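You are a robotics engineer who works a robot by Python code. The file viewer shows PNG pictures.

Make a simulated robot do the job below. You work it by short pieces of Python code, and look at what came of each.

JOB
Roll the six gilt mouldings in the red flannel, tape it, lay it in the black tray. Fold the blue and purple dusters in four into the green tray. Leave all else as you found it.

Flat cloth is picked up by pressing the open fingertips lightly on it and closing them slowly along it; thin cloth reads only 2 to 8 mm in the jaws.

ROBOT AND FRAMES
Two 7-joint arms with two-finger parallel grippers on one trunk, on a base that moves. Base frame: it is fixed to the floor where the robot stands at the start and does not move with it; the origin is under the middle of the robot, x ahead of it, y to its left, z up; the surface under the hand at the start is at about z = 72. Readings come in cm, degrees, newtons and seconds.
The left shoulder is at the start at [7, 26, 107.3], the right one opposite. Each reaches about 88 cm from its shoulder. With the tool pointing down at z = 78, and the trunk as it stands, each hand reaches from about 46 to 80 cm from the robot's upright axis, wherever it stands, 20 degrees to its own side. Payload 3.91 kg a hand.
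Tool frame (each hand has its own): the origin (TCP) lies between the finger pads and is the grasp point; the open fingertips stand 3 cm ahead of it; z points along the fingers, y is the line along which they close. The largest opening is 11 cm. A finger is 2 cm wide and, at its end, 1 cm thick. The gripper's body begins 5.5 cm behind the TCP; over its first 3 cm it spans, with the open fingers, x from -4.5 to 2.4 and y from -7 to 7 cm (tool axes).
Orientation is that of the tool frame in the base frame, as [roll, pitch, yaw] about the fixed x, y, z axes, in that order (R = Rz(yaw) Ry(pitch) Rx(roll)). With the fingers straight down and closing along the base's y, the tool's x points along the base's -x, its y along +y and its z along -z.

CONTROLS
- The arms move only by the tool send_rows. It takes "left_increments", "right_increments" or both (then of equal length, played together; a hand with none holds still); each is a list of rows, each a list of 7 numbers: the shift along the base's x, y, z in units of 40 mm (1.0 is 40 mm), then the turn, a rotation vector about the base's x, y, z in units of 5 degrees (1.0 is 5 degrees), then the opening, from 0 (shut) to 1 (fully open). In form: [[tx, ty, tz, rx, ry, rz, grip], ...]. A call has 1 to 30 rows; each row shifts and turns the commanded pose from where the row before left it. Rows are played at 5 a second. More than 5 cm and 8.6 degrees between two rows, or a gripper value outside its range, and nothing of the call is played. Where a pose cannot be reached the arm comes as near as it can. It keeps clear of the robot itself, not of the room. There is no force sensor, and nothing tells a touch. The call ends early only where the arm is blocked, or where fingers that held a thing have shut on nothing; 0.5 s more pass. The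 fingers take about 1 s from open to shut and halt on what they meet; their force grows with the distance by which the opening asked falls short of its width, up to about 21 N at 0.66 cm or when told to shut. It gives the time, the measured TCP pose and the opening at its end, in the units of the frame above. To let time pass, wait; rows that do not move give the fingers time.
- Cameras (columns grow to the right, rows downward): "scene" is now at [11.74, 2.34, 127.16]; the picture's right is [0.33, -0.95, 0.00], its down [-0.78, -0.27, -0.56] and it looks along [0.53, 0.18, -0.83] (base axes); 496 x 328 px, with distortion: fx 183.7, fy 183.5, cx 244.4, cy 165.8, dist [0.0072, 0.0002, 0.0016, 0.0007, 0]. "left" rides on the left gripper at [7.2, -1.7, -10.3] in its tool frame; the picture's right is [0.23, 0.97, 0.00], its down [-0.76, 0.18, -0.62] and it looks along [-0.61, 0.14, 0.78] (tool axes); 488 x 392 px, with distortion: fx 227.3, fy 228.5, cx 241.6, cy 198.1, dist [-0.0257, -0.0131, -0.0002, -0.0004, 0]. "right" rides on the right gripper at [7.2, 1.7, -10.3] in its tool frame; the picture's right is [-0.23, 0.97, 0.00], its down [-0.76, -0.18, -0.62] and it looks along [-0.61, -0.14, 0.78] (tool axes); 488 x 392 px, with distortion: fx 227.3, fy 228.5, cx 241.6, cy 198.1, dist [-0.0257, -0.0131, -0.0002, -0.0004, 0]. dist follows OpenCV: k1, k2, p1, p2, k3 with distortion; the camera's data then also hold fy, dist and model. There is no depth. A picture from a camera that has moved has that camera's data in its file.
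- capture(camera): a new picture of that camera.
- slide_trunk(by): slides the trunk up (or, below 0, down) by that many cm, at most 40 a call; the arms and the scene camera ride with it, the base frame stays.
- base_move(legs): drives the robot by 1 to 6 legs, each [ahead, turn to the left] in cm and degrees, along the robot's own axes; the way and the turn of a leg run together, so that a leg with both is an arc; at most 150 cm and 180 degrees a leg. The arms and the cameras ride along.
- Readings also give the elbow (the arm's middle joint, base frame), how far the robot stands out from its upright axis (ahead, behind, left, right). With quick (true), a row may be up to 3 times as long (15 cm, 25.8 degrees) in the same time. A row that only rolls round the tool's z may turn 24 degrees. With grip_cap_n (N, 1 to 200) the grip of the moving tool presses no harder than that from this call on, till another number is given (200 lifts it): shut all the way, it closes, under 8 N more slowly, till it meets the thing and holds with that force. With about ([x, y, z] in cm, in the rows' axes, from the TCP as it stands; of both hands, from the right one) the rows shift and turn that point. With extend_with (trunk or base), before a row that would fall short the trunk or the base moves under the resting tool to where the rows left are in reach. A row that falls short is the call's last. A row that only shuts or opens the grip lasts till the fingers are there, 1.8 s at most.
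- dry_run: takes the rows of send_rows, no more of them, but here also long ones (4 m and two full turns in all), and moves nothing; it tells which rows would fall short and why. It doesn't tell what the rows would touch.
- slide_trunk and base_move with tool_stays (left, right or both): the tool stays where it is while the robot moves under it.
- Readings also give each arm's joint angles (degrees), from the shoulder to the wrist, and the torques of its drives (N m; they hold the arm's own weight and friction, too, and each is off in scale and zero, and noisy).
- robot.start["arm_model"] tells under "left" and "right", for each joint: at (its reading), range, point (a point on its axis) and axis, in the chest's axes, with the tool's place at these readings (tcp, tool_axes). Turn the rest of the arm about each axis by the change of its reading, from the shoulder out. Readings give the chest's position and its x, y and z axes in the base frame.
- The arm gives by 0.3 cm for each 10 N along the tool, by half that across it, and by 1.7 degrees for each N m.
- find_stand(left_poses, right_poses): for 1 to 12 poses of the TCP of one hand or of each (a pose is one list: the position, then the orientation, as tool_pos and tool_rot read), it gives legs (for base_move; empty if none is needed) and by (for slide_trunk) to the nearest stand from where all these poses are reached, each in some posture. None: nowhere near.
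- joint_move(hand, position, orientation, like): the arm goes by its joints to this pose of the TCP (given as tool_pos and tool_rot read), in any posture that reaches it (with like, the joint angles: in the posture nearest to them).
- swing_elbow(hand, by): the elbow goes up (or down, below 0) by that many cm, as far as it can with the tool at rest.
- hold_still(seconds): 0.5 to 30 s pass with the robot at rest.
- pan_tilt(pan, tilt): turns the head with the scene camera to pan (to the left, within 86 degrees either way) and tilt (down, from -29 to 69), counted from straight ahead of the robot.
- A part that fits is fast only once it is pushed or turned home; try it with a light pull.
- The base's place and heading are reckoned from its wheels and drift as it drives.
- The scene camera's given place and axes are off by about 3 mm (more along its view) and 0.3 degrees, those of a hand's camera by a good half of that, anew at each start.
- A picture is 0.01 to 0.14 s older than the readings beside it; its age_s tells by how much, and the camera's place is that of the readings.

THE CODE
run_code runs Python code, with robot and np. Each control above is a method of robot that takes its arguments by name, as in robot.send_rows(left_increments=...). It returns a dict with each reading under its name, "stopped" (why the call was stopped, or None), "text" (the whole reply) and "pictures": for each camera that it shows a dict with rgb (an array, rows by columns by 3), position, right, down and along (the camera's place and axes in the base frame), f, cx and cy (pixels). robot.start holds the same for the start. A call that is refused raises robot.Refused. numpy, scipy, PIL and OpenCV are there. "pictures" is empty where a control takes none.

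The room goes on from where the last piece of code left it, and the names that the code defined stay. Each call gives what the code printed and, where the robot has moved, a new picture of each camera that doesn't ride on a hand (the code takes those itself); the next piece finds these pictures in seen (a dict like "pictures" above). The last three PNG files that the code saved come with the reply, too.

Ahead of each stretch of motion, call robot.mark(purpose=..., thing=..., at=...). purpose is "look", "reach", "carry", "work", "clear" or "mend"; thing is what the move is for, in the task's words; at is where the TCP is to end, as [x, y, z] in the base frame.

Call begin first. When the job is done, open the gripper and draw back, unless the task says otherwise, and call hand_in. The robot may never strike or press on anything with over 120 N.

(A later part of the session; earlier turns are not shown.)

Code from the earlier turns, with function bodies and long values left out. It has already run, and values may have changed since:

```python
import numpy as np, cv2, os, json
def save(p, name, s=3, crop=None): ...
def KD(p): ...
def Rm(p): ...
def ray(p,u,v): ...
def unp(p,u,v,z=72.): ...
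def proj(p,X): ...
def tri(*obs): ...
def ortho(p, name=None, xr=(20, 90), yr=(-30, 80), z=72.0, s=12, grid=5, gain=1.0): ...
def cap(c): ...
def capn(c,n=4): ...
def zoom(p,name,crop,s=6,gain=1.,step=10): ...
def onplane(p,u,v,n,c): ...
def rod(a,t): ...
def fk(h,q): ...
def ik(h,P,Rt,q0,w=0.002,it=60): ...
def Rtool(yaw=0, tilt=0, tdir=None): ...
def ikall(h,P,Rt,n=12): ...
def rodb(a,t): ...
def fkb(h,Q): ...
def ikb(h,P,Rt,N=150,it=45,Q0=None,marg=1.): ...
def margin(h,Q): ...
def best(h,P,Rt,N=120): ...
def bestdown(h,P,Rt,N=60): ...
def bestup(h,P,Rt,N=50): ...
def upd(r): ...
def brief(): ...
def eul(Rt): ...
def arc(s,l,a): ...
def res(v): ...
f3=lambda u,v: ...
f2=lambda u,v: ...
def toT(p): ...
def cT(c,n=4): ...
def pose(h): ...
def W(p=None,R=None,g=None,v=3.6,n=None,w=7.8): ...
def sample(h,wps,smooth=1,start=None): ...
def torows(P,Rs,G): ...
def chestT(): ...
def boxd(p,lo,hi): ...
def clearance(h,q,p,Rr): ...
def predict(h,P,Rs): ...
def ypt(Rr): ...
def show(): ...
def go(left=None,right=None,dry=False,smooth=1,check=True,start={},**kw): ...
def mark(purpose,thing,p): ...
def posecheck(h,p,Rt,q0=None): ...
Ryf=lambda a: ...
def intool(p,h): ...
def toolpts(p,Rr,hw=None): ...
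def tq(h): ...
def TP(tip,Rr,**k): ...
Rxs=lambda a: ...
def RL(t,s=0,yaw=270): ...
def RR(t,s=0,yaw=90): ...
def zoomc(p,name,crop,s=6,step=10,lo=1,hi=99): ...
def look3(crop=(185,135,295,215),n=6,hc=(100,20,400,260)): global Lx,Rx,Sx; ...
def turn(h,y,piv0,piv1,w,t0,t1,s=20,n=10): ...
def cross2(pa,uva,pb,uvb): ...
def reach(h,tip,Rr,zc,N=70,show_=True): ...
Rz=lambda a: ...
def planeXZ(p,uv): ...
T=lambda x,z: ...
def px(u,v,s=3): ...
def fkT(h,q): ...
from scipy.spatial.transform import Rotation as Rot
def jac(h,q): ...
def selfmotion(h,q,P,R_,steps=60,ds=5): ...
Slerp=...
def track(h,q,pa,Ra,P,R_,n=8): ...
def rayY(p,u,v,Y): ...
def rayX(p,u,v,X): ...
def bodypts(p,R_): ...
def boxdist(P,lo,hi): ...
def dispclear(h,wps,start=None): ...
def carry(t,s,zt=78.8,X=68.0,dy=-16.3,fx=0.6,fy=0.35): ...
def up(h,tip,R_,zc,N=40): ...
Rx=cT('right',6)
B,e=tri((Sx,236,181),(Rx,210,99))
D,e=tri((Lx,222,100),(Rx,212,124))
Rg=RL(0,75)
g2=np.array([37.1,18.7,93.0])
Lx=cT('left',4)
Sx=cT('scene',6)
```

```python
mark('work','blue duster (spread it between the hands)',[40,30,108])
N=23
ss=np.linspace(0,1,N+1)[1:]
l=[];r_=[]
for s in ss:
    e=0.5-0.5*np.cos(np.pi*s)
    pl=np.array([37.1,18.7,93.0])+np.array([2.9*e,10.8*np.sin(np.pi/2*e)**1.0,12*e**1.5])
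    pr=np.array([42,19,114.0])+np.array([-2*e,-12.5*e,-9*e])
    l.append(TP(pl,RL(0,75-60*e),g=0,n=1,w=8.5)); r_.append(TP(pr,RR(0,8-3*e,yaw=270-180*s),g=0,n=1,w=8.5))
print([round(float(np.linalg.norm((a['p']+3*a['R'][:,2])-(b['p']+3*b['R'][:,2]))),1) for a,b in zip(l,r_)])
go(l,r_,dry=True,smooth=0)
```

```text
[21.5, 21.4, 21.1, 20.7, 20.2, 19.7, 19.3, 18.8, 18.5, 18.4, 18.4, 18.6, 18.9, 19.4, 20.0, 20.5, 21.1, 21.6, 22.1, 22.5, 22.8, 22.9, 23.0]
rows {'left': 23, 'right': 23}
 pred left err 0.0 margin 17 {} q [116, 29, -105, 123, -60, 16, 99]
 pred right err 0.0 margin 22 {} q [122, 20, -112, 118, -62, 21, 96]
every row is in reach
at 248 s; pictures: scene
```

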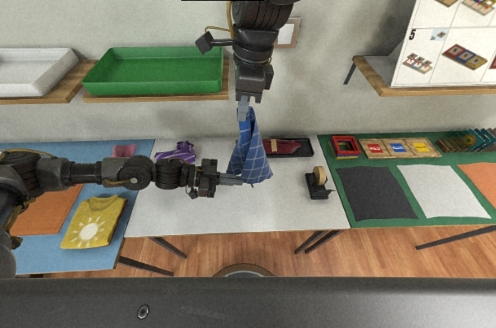

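```python
r=go(l,r_,smooth=0)
r=robot.hold_still(seconds=0.5); upd(r)
Lx=cT('left',2); Sx=cT('scene',3); Rx=cT('right',2)
save(Lx,'L.png',2); save(Rx,'R.png',2)
zoom(Sx,'S.png',(185,110,310,225),s=9,gain=1.5,step=10)
```

```text
t 252.9 stopped None chest z 123.29
  left [ 39.99  30.23 107.89] yaw/tilt/dir (269.9, 15.1, -89) w 0.18 q [116, 29, -104, 123, -61, 16, 99] tq [19.96, -0.82, 6.83, -1.86, 0.48] {}
  right [ 39.93   6.21 107.98] yaw/tilt/dir (90.0, 5.2, 88) w 0.18 q [122, 20, -113, 118, -61, 21, 96] tq [17.38, 0.25, 7.77, -1.54, 0.17] {}
at 254 s; pictures: scene, L.png, R.png, S.png
```

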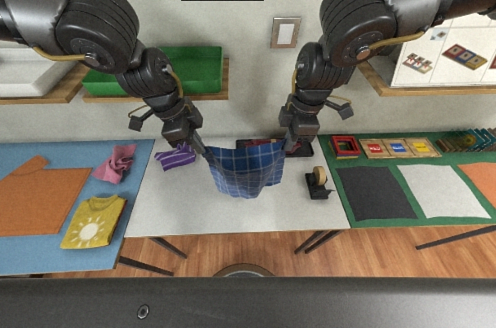

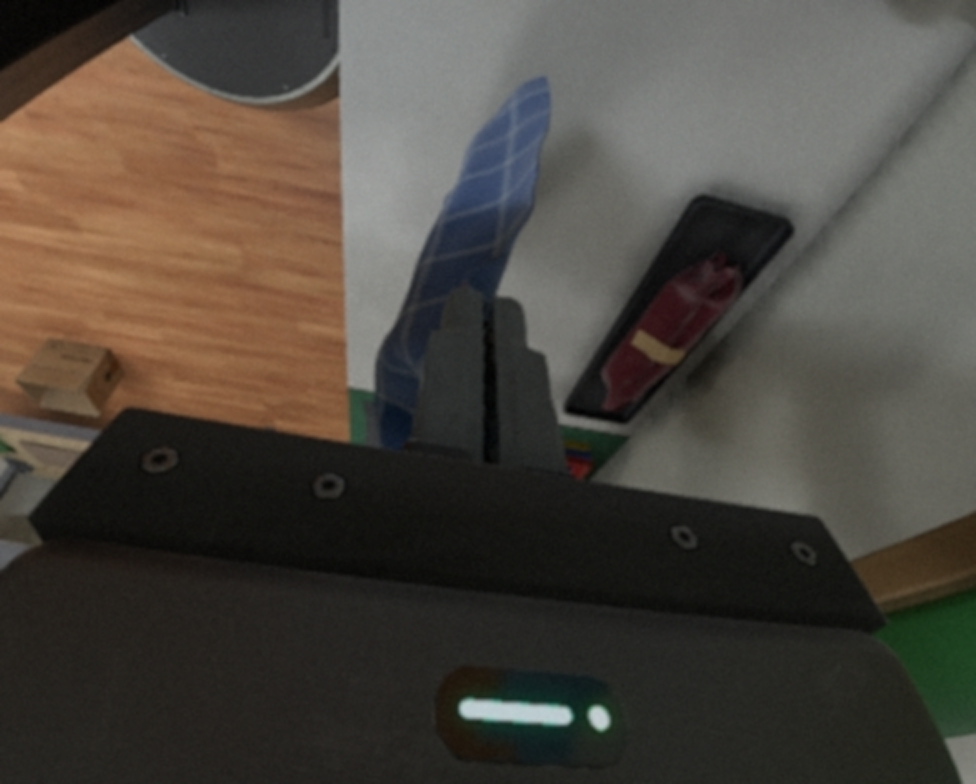

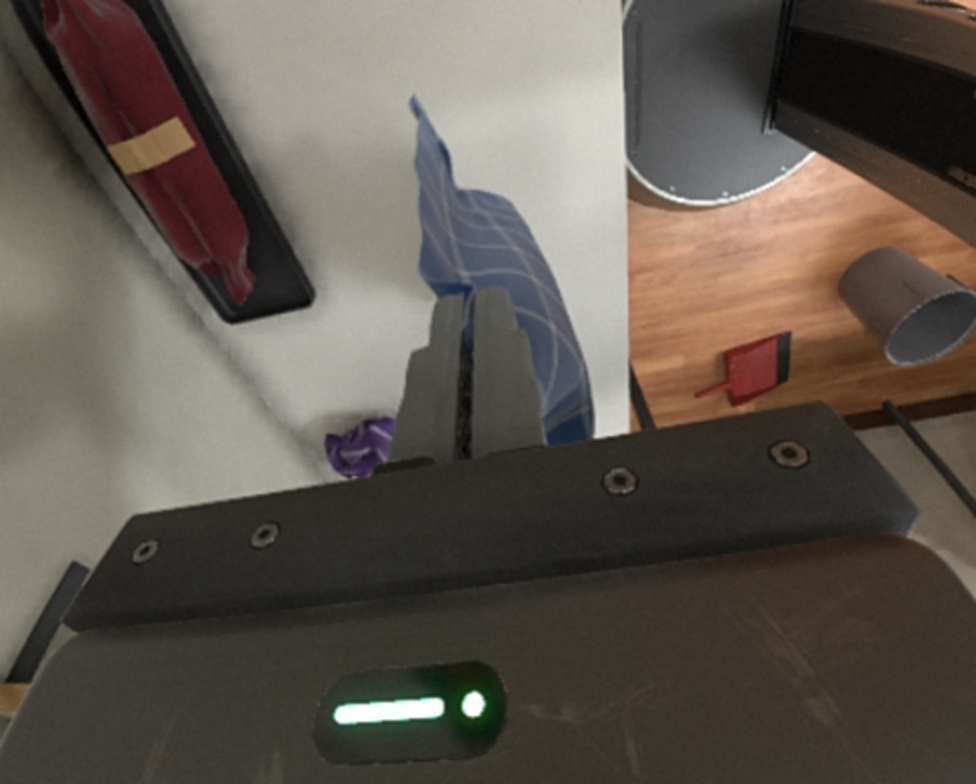

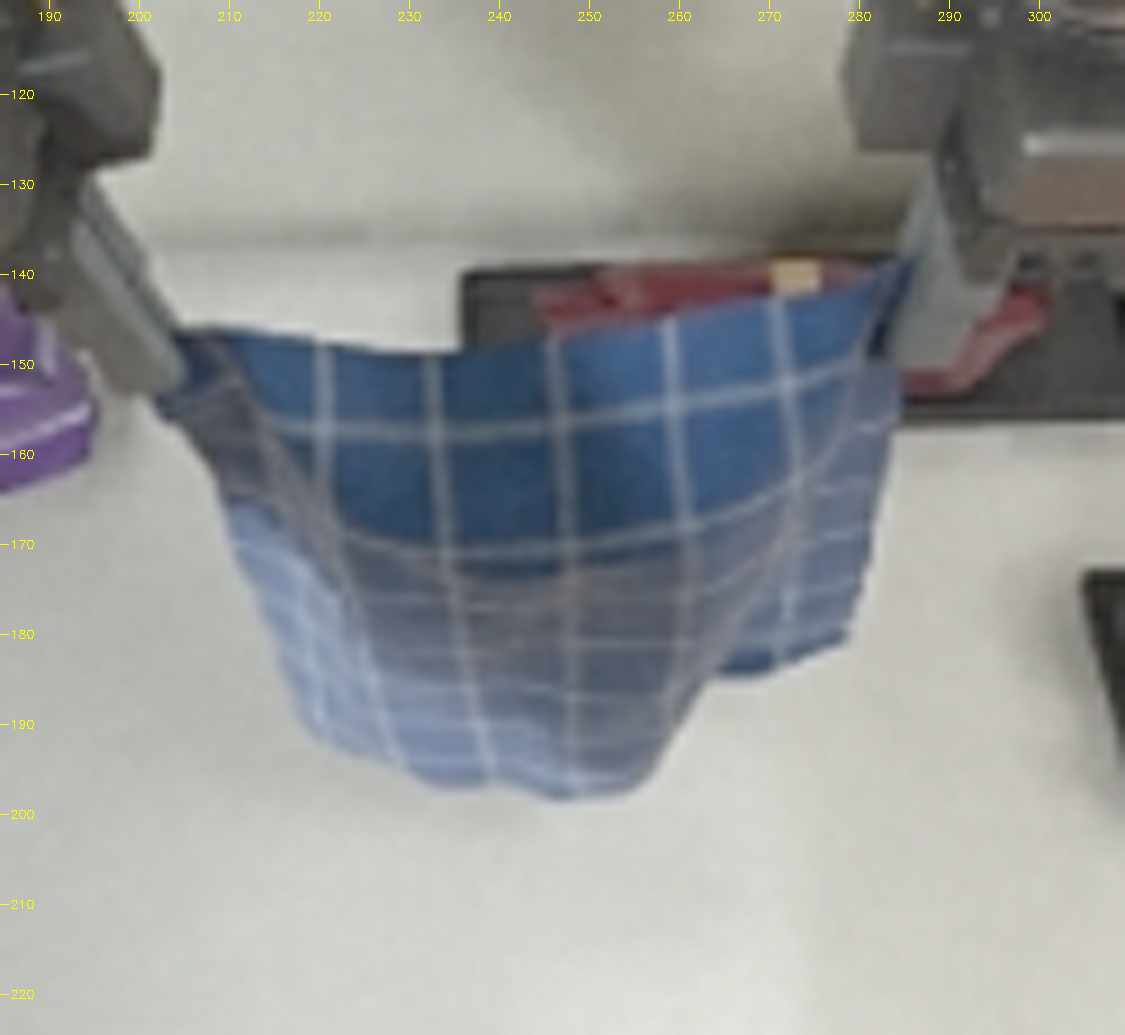

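```python
Lx=cT('left',6); Sx=cT('scene',8); Rx=cT('right',6)
zoom(Lx,'L.png',(175,25,300,235),s=5,gain=2.3); zoom(Rx,'R.png',(190,35,310,235),s=5,gain=1.6)
zoom(Sx,'S.png',(195,130,295,205),s=12,gain=1.5,step=5)
```

```text
at 254 s; pictures: L.png, R.png, S.png
```

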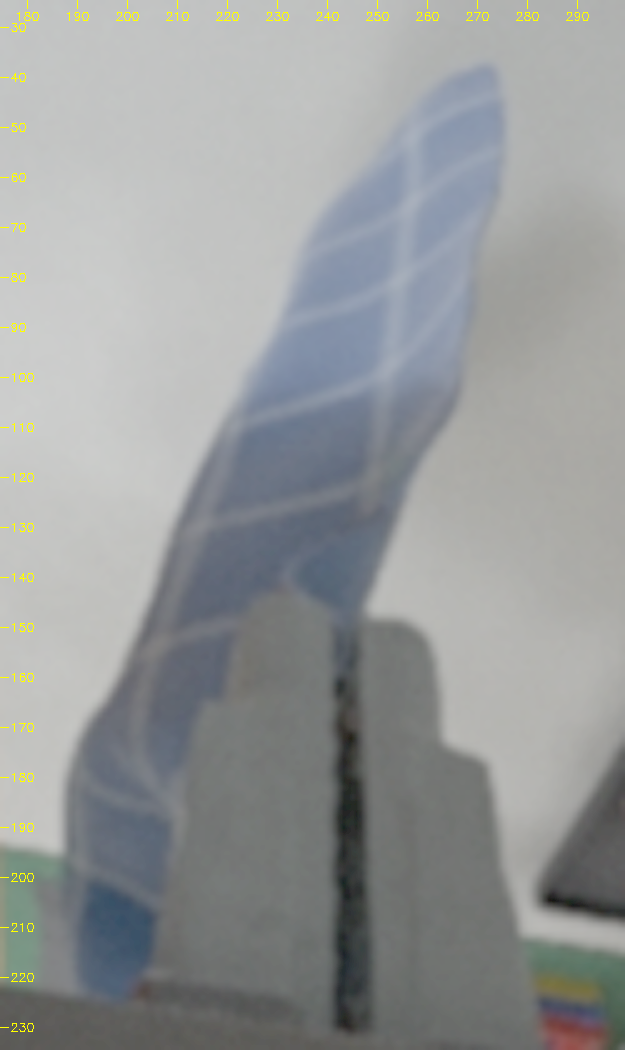

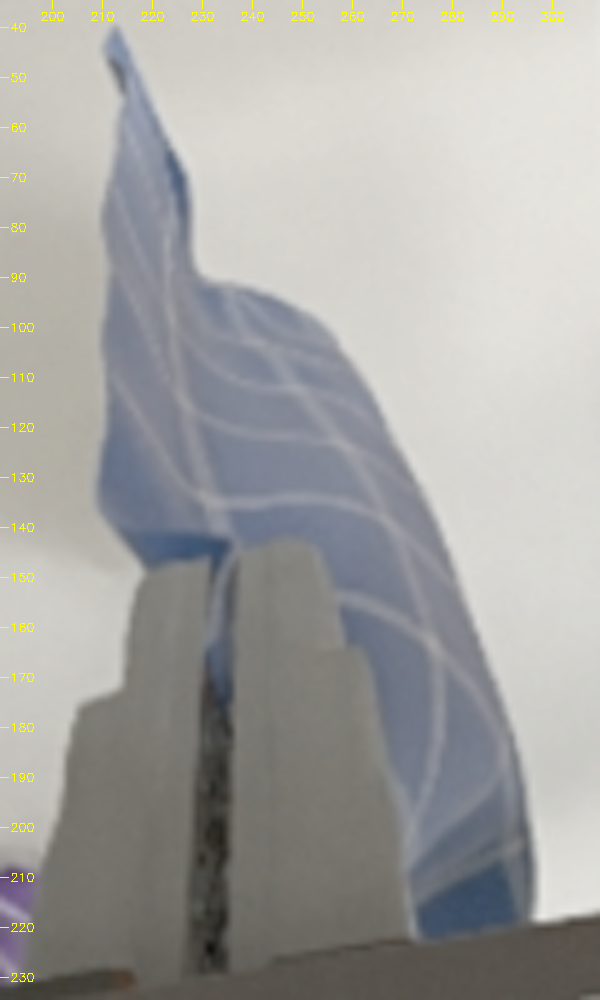

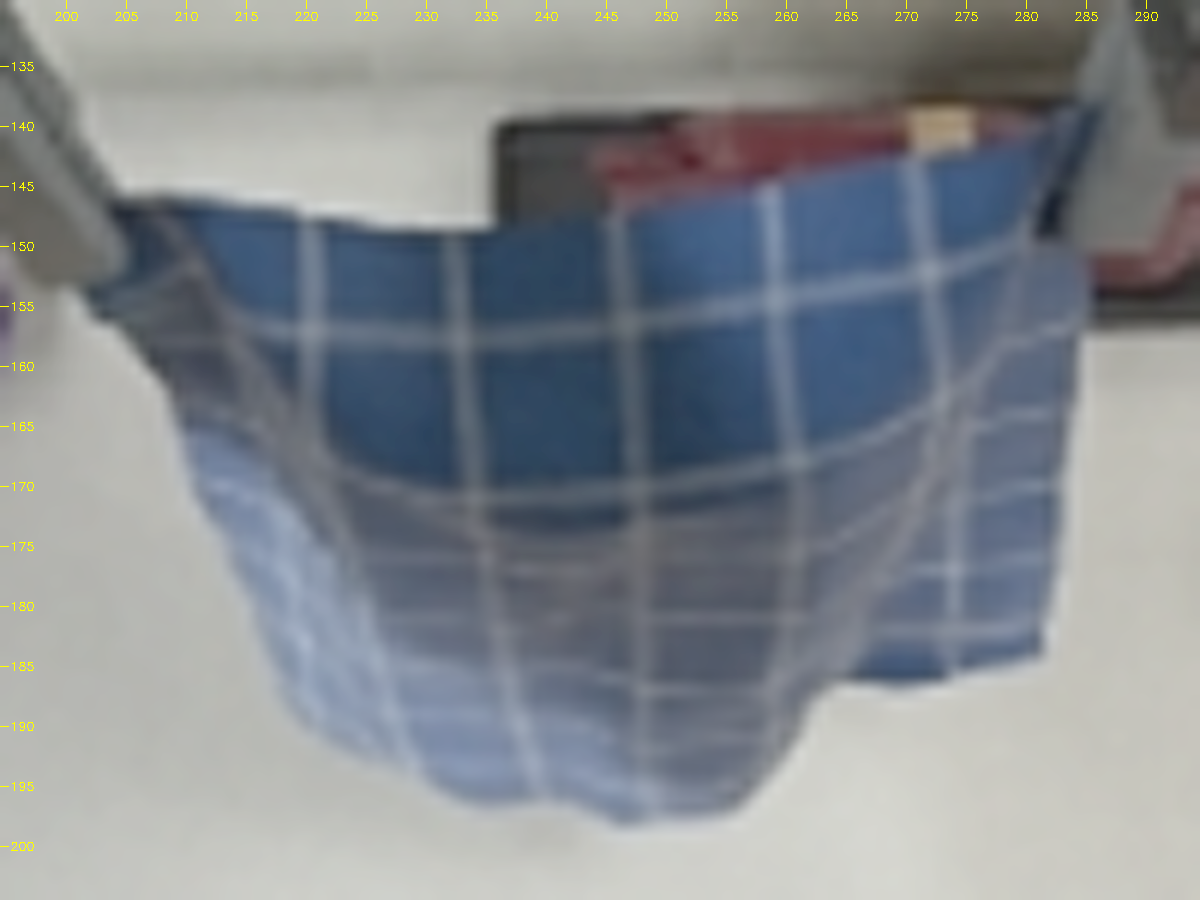

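```python
print('bottom right',tri((Sx,281.3,184),(Rx,212,40)))
print('bottom left',[ (tri((Sx,u,v),(Lx,273,37.5))) for u,v in ((215,181),(218,187),(213,175))])
print('bottom left cross', tri((Sx,222,191.5),(Lx,259,46)))
for X in (35,36,37,38):
    print(X,[rayX(Sx,u,v,X).round(1).tolist() for u,v in ((220.3,147.5),(232.3,148.7),(245.8,147.3),(258.5,145),(270.3,142.5))])
print('cross',tri((Sx,233.8,171),(Lx,190,180)),tri((Sx,220.5,157),(Lx,206,207)))
```

```text
bottom right (array([43.3 ,  3.1 , 78.24]), [0.23, 0.23])
bottom left [(array([43.01, 29.68, 82.42]), [0.39, 0.39]), (array([43.24, 28.73, 77.97]), [0.11, 0.11]), (array([42.92, 30.33, 86.13]), [0.97, 0.97])]
bottom left cross (array([41.56, 27.06, 77.39]), [0.22, 0.22])
35 [[35.0, 24.0, 111.5], [35.0, 21.3, 110.9], [35.0, 18.2, 111.3], [35.0, 15.3, 112.0], [35.0, 12.7, 112.7]]
36 [[36.0, 24.1, 110.3], [36.0, 21.3, 109.8], [36.0, 18.1, 110.1], [36.0, 15.1, 110.8], [36.0, 12.5, 111.6]]
37 [[37.0, 24.3, 109.2], [37.0, 21.4, 108.6], [37.0, 18.1, 109.0], [37.0, 15.0, 109.7], [37.0, 12.2, 110.5]]
38 [[38.0, 24.5, 108.0], [38.0, 21.5, 107.4], [38.0, 18.0, 107.8], [38.0, 14.8, 108.6], [38.0, 12.0, 109.4]]
cross (array([ 35.96,  21.3 , 100.53]), [0.25, 0.25]) (array([ 37.81,  24.49, 105.28]), [0.62, 0.62])
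at 254 s; pictures: none, as the robot has not moved
```

```python
mark('work','blue duster (lay it down for the first fold)',[34.4,31.3,104])
yL,yR=30.8,5.3
l=[TP([37,yL-0.3,103.5],RL(-4,12),g=0,v=1.2),TP([34,yL,101.3],RL(-8,10),g=0,v=1.0)]
r_=[TP([37,yR+0.3,103.5],RR(-4,3),g=0,v=1.2),TP([34,yR,101.3],RR(-8,2),g=0,v=1.0)]
l2=[TP([40,yL,97],RL(0,10),g=0,v=2),TP([52,yL,84.5],RL(22,10),g=0,v=2)]
r2=[TP([40,yR,97],RR(0,2),g=0,v=2),TP([52,yR,84.5],RR(22,2),g=0,v=2)]
l3=[TP([44,yL,82.5],RL(25,10),g=0,v=2),TP([36.5,yL,73.3],RL(28,10),g=0,v=2)]
r3=[TP([44,yR,82.5],RR(25,2),g=0,v=2),TP([36.5,yR,73.3],RR(28,2),g=0,v=2)]
go(l+l2+l3,r_+r2+r3,dry=True)
print(dispclear('right',r_+r2+r3))
r=go(l,r_)
r=robot.hold_still(seconds=0.5); upd(r)
Lx=cT('left',2); Sx=cT('scene',3); Rx=cT('right',2)
save(Lx,'L.png',2); save(Rx,'R.png',2)
zoom(Sx,'S.png',(185,140,310,235),s=9,gain=1.5,step=10)
```

```text
rows {'left': 32, 'right': 32}
 pred left err 0.0 margin 15 {'shelfL': 4.6, 'tray': 6.0, 'table': 5.7} q [73, 20, -128, 119, -42, -63, 83]
 pred right err 0.0 margin 9 {'table': 6.1} q [80, 7, -137, 117, -55, -57, 106]
every row is in reach
8.3
t 256.3 stopped None chest z 123.25
  left [ 34.42  31.35 104.24] yaw/tilt/dir (270.7, 13.0, -128) w 0.18 q [113, 28, -106, 129, -61, 18, 106] tq [19.54, -1.47, 6.21, -1.33, 0.37] {}
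  right [ 34.45   5.23 104.3 ] yaw/tilt/dir (89.6, 8.6, 168) w 0.18 q [118, 20, -113, 124, -61, 23, 102] tq [16.01, -0.74, 7.07, -1.46, 0.06] {}
at 257 s; pictures: scene, L.png, R.png, S.png
```

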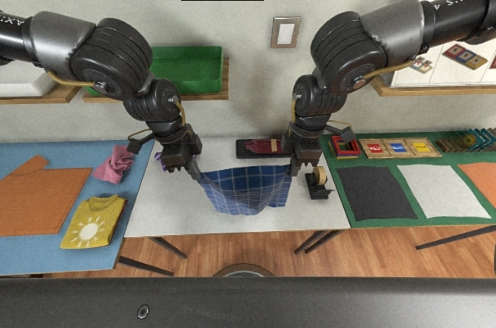

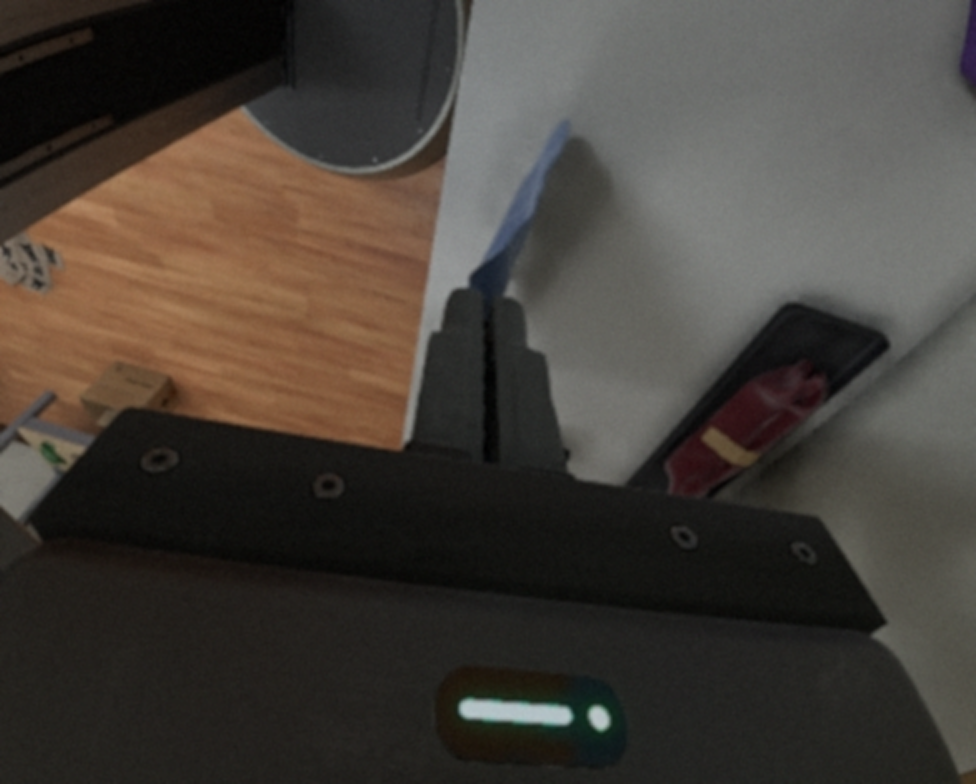

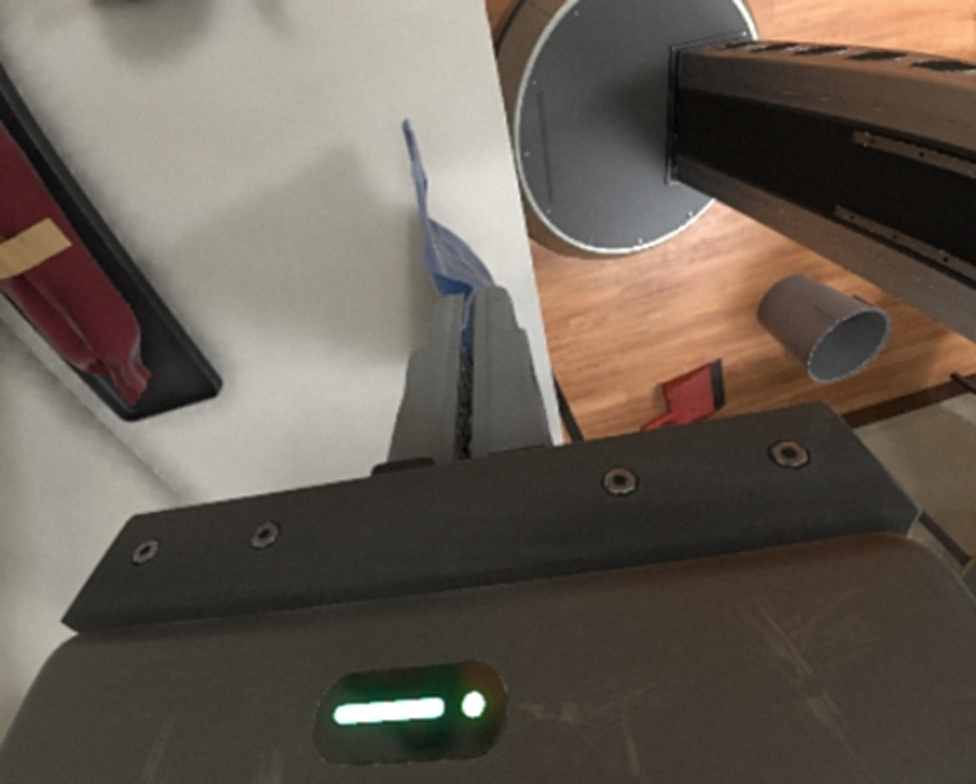

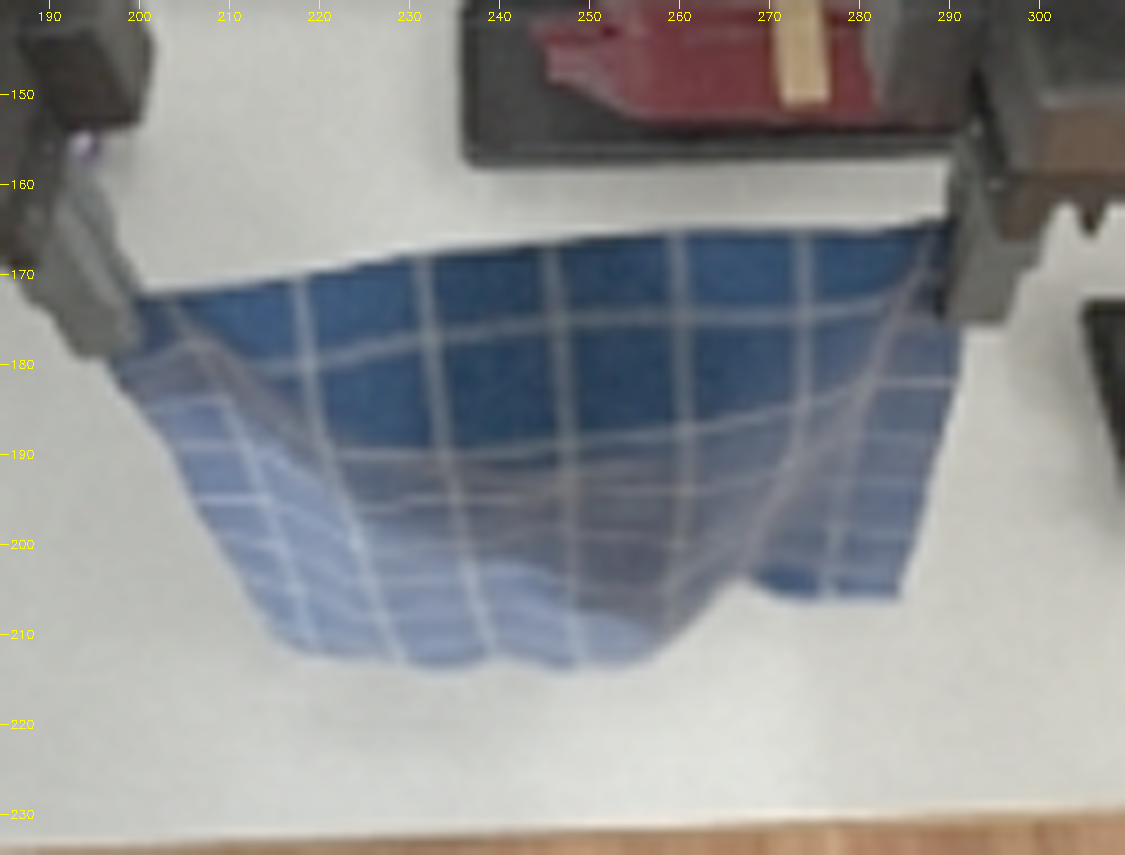

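```python
yL,yR=31.0,5.0
l2=[TP([38,yL,99],RL(-2,10),g=0,v=1.6),TP([52.5,yL,84.5],RL(22,10),g=0,v=2)]
r2=[TP([38,yR,99],RR(-2,-4),g=0,v=1.6),TP([52.5,yR,84.5],RR(22,-8),g=0,v=2)]
go(l2,r2,dry=True)
r=go(l2,r2)
Lx=cT('left',3); Sx=cT('scene',6); Rx=cT('right',3)
save(Lx,'L.png',2); save(Rx,'R.png',2)
ortho(Sx,'O.png',xr=(26,64),yr=(-4,40),z=72.3,s=25,grid=2,gain=1.3)
```

```text
rows {'left': 13, 'right': 13}
 pred left err 0.0 margin 15 {'shelfL': 3.7, 'tray': 5.1} q [92, 23, -118, 104, -48, -24, 76]
 pred right err 0.0 margin 16 {} q [99, 5, -130, 97, -58, -18, 91]
every row is in reach
t 262.1 stopped None chest z 123.46
  left [51.38 31.5  87.26] yaw/tilt/dir (268.1, 23.9, -25) w 0.18 q [92, 23, -119, 104, -48, -24, 76] tq [23.44, -0.18, 6.82, -0.1, 0.38] {'shelfL': 3.6}
  right [51.4   5.43 87.3 ] yaw/tilt/dir (88.6, 23.7, -20) w 0.18 q [96, 6, -126, 96, -61, -20, 89] tq [19.45, -0.04, 6.61, 0.27, -0.4] {}
at 263 s; pictures: scene, L.png, R.png, O.png
```

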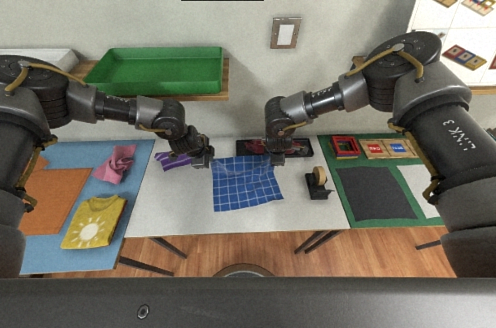

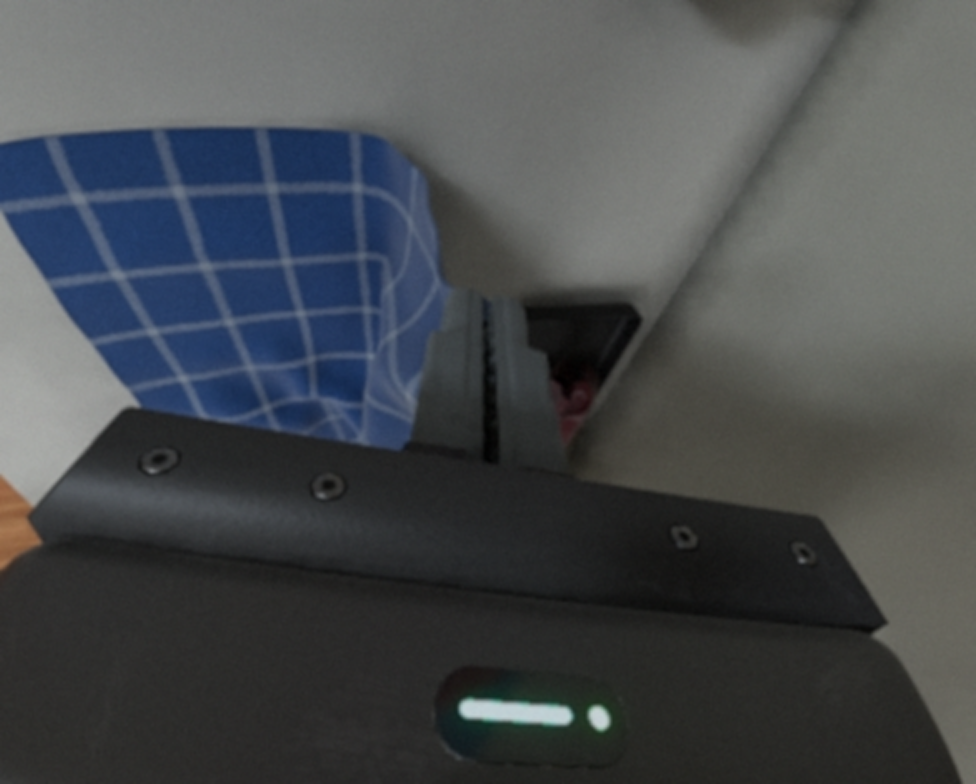

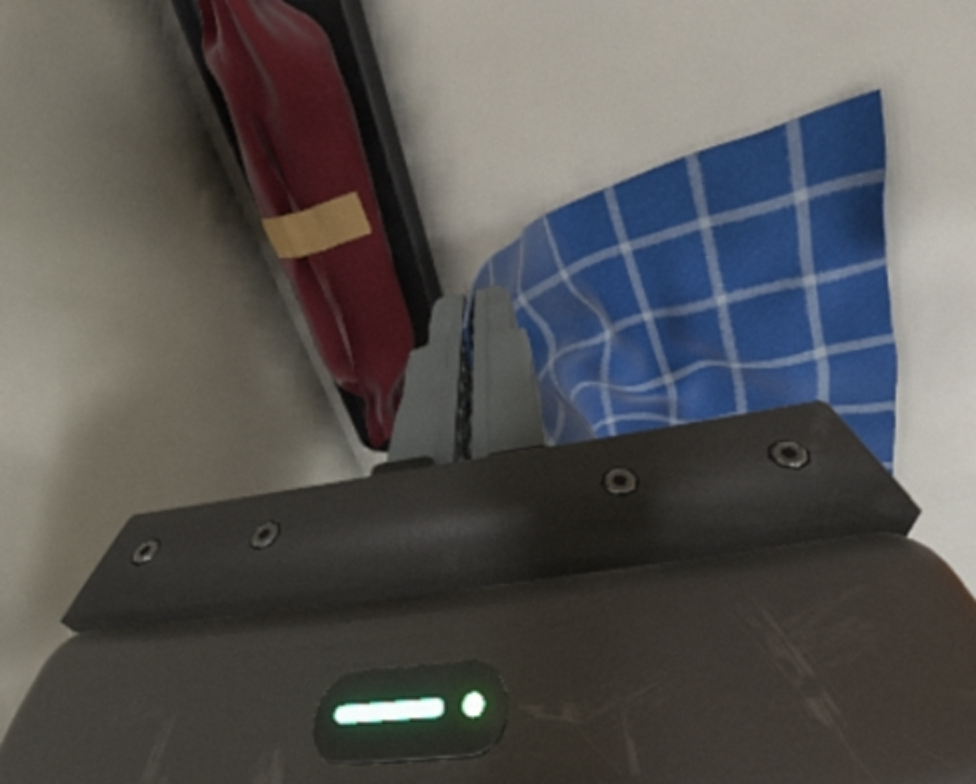

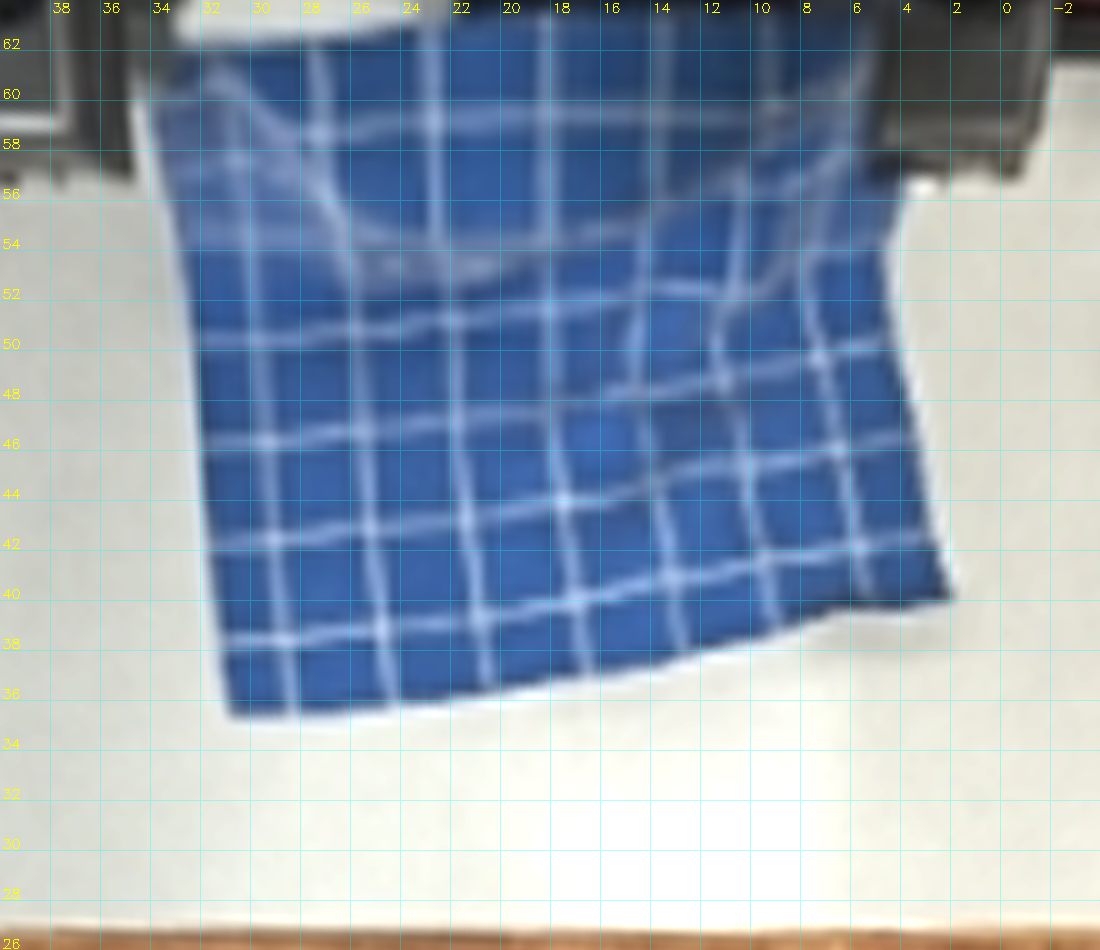

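```python
l2=[TP([56.5,32.3,83.0],RL(33,10),g=0,v=1.0)]
r2=[TP([55.0,5.3,83.5],RR(28,-8),g=0,v=1.0,n=5)]
go(l2,r2,dry=True)
r=go(l2,r2)
Lx=cT('left',3); Sx=cT('scene',6); Rx=cT('right',3)
save(Lx,'L.png',2); save(Rx,'R.png',2)
ortho(Sx,'O.png',xr=(30,68),yr=(-4,40),z=72.3,s=25,grid=2,gain=1.3)
```

```text
rows {'left': 5, 'right': 5}
 pred left err 0.0 margin 25 {'shelfL': 3.5, 'tray': 5.0} q [88, 25, -122, 101, -37, -36, 65]
 pred right err 0.0 margin 19 {} q [94, 5, -128, 93, -59, -26, 88]
every row is in reach
t 264.8 stopped None chest z 123.62
  left [54.94 32.82 85.53] yaw/tilt/dir (267.1, 34.2, -18) w 0.18 q [88, 25, -121, 101, -38, -36, 65] tq [23.83, -0.58, 7.13, 0.92, 0.4] {'shelfL': 3.5}
  right [53.63  5.71 86.07] yaw/tilt/dir (87.9, 29.0, -17) w 0.18 q [92, 7, -124, 92, -61, -28, 86] tq [20.27, -0.35, 7.1, 0.07, -0.25] {}
at 265 s; pictures: scene, L.png, R.png, O.png
```

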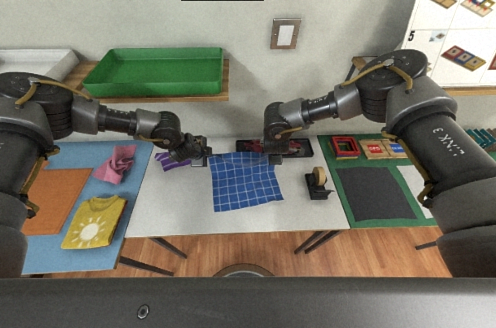

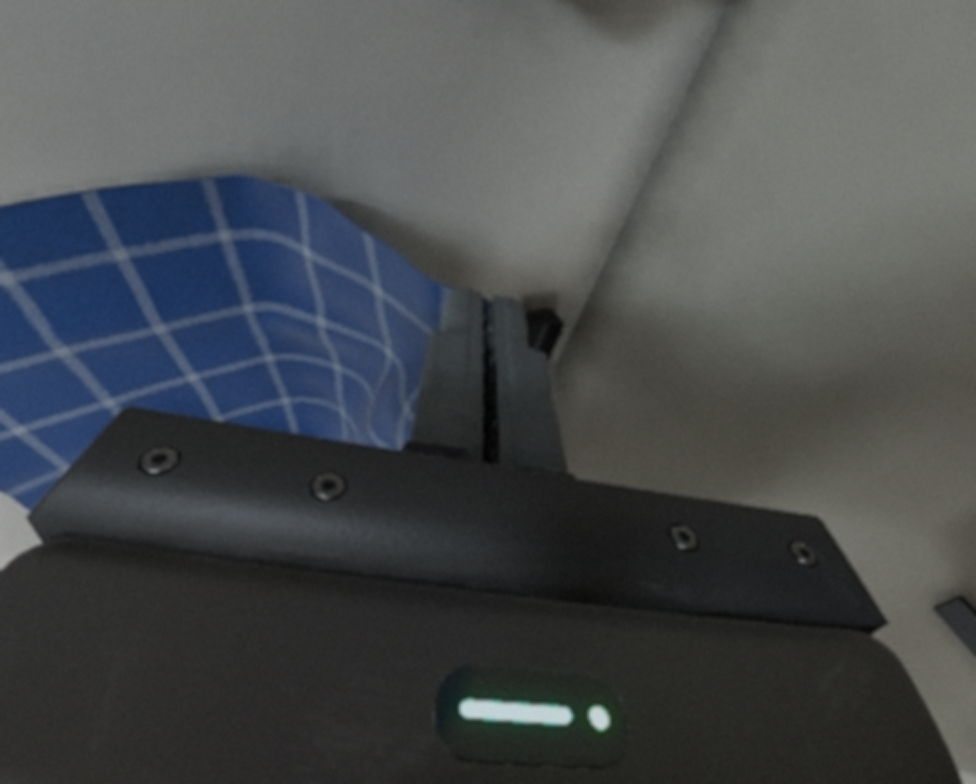

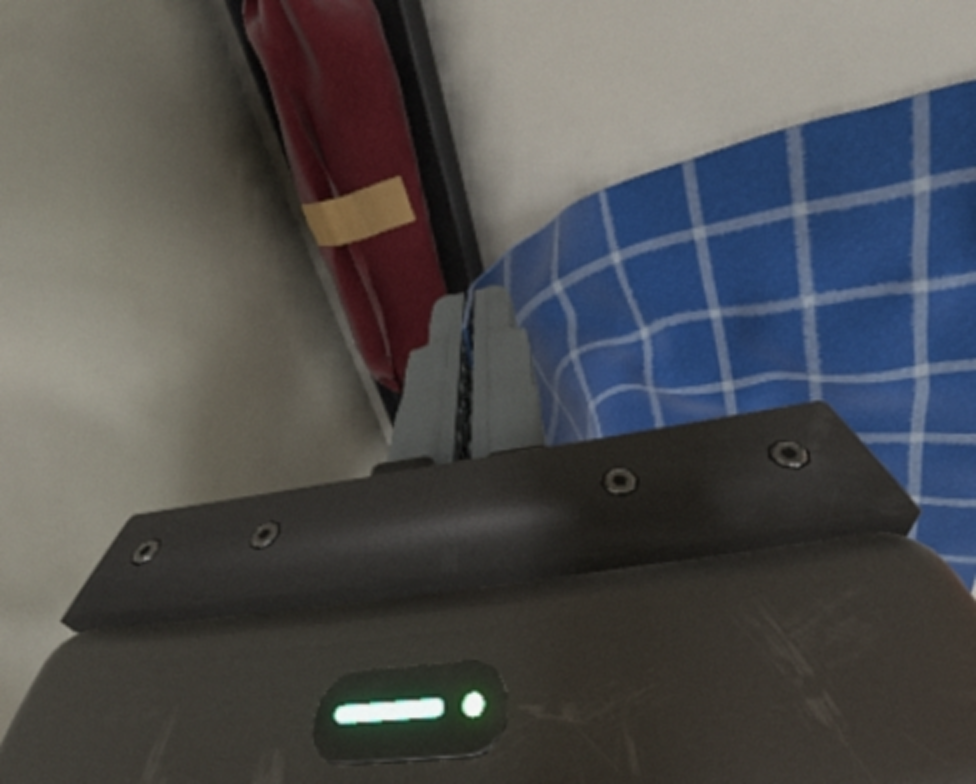

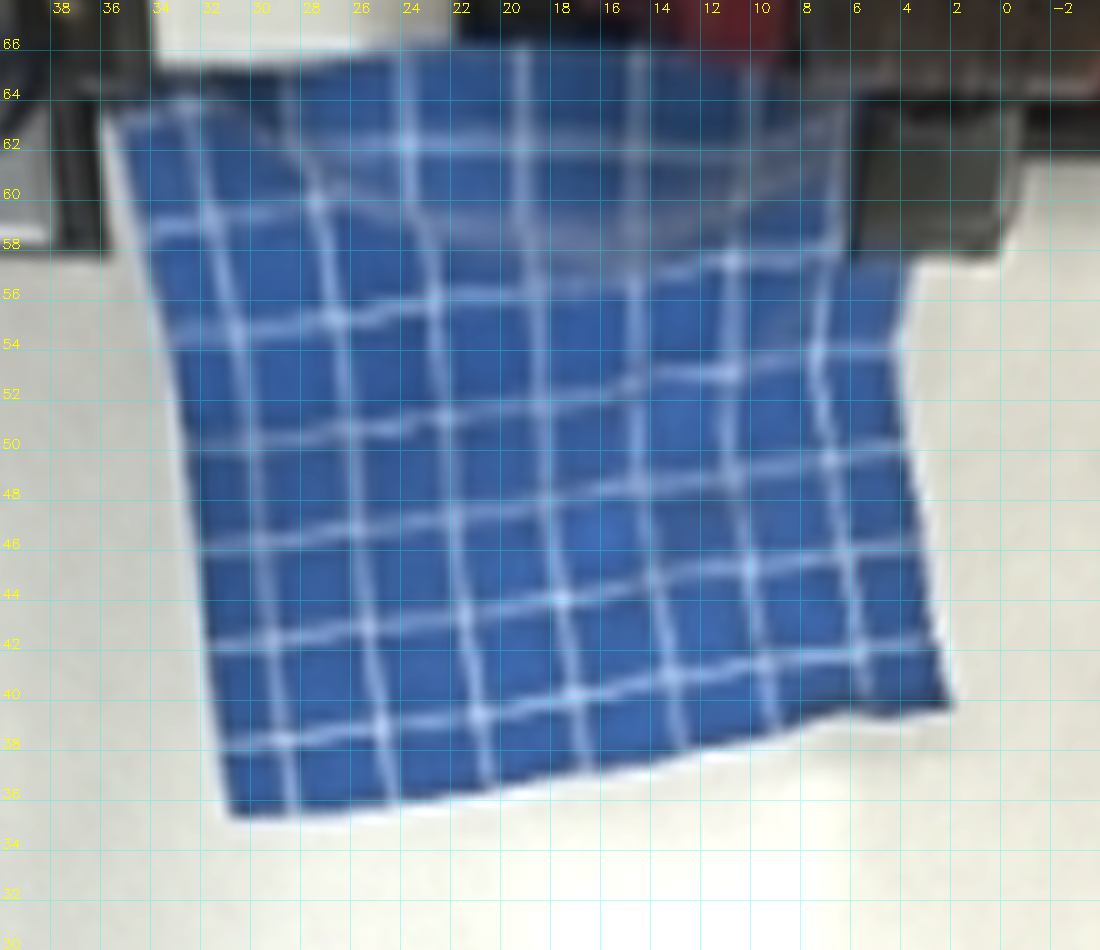

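```python
def foldarc(F,end,R0,R1,angs=(80,105,130,152),rad=11.4,z0=72.3,v=2.2):
    F=np.array(F,float); end=np.array(end,float); u=(F-end[:2]); u/=np.linalg.norm(u)
    sl=Slerp([0,1],Rot.from_matrix([R0,R1])); out=[]
    for i,a in enumerate(angs):
        xy=F+u*rad*np.cos(np.radians(a)); z=z0+rad*np.sin(np.radians(a))
        out.append(TP([xy[0],xy[1],z],sl((i+1)/len(angs)).as_matrix(),g=0,v=v,n=2))
    out.append(TP(end,R1,g=0,v=1.5,n=4))
    return out
mark('work','blue duster (first fold)',[36.4,30.3,75.8])
RLe=Rz(8.5)@RL(25,10); RRe=Rz(8.5)@RR(25,-6)
eL=np.array([37.65,29.95,73.6]); eR=np.array([41.73,3.15,73.6])
l=foldarc([50.3,31.6],eL,pose('left')[1],RLe,angs=(80,105,130,152))
r_=foldarc([53.85,4.95],eR,pose('right')[1],RRe,angs=(92,110,132,152))
print([round(float(np.linalg.norm((a['p']+3*a['R'][:,2])-(b['p']+3*b['R'][:,2]))),1) for a,b in zip(l,r_)])
print(Rz(8.5).round(2))
go(l,r_,dry=True); print(dispclear('right',r_))
```

```text
[27.0, 27.0, 27.0, 27.1, 27.1]
[[ 0.99 -0.15  0.  ]
 [ 0.15  0.99  0.  ]
 [ 0.    0.    1.  ]]
rows {'left': 14, 'right': 12}
 pred left err 0.0 margin 20 {'shelfL': 3.5, 'tray': 5.4, 'table': 6.4} q [75, 14, -126, 116, -56, -57, 104]
 pred right err 0.0 margin 15 {'table': 6.7} q [81, 12, -131, 109, -54, -47, 85]
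every row is in reach
5.0
at 265 s; pictures: scene
```

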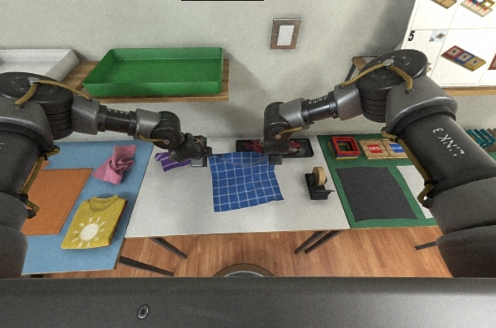

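```python
def sync(l,r_,start={}):
    cur={h:(start[h] if h in start else pose(h)) for h in ('left','right')}
    for a,b in zip(l,r_):
        n=1
        for h,w in (('left',a),('right',b)):
            p0,R0=cur[h]
            d=np.linalg.norm(w['p']-p0); ang=np.degrees(np.linalg.norm(Rot.from_matrix(w['R']@R0.T).as_rotvec()))
            n=max(n,int(np.ceil(d/w['v']-1e-6)),int(np.ceil(ang/w['w']-1e-6)),w['n'] or 1)
            cur[h]=(w['p'],w['R'])
        a['n']=n; b['n']=n
    return l,r_
l,r_=sync(l,r_)
r=go(l,r_)
Lx=cT('left',3); Sx=cT('scene',6); Rx=cT('right',3)
save(Lx,'L.png',2); save(Rx,'R.png',2)
ortho(Sx,'O.png',xr=(28,62),yr=(-4,40),z=72.5,s=25,grid=2,gain=1.3)
```

```text
t 268.2 stopped None chest z 123.3
  left [36.31 30.26 76.27] yaw/tilt/dir (276.3, 27.0, -14) w 0.18 q [74, 14, -126, 116, -57, -57, 106] tq [19.67, -0.2, 5.38, 2.36, 0.0] {}
  right [40.36  3.26 76.32] yaw/tilt/dir (97.0, 25.7, -6) w 0.18 q [77, 16, -124, 109, -60, -49, 82] tq [17.25, -0.45, 6.58, 3.43, -0.22] {}
at 268 s; pictures: scene, L.png, R.png, O.png
```

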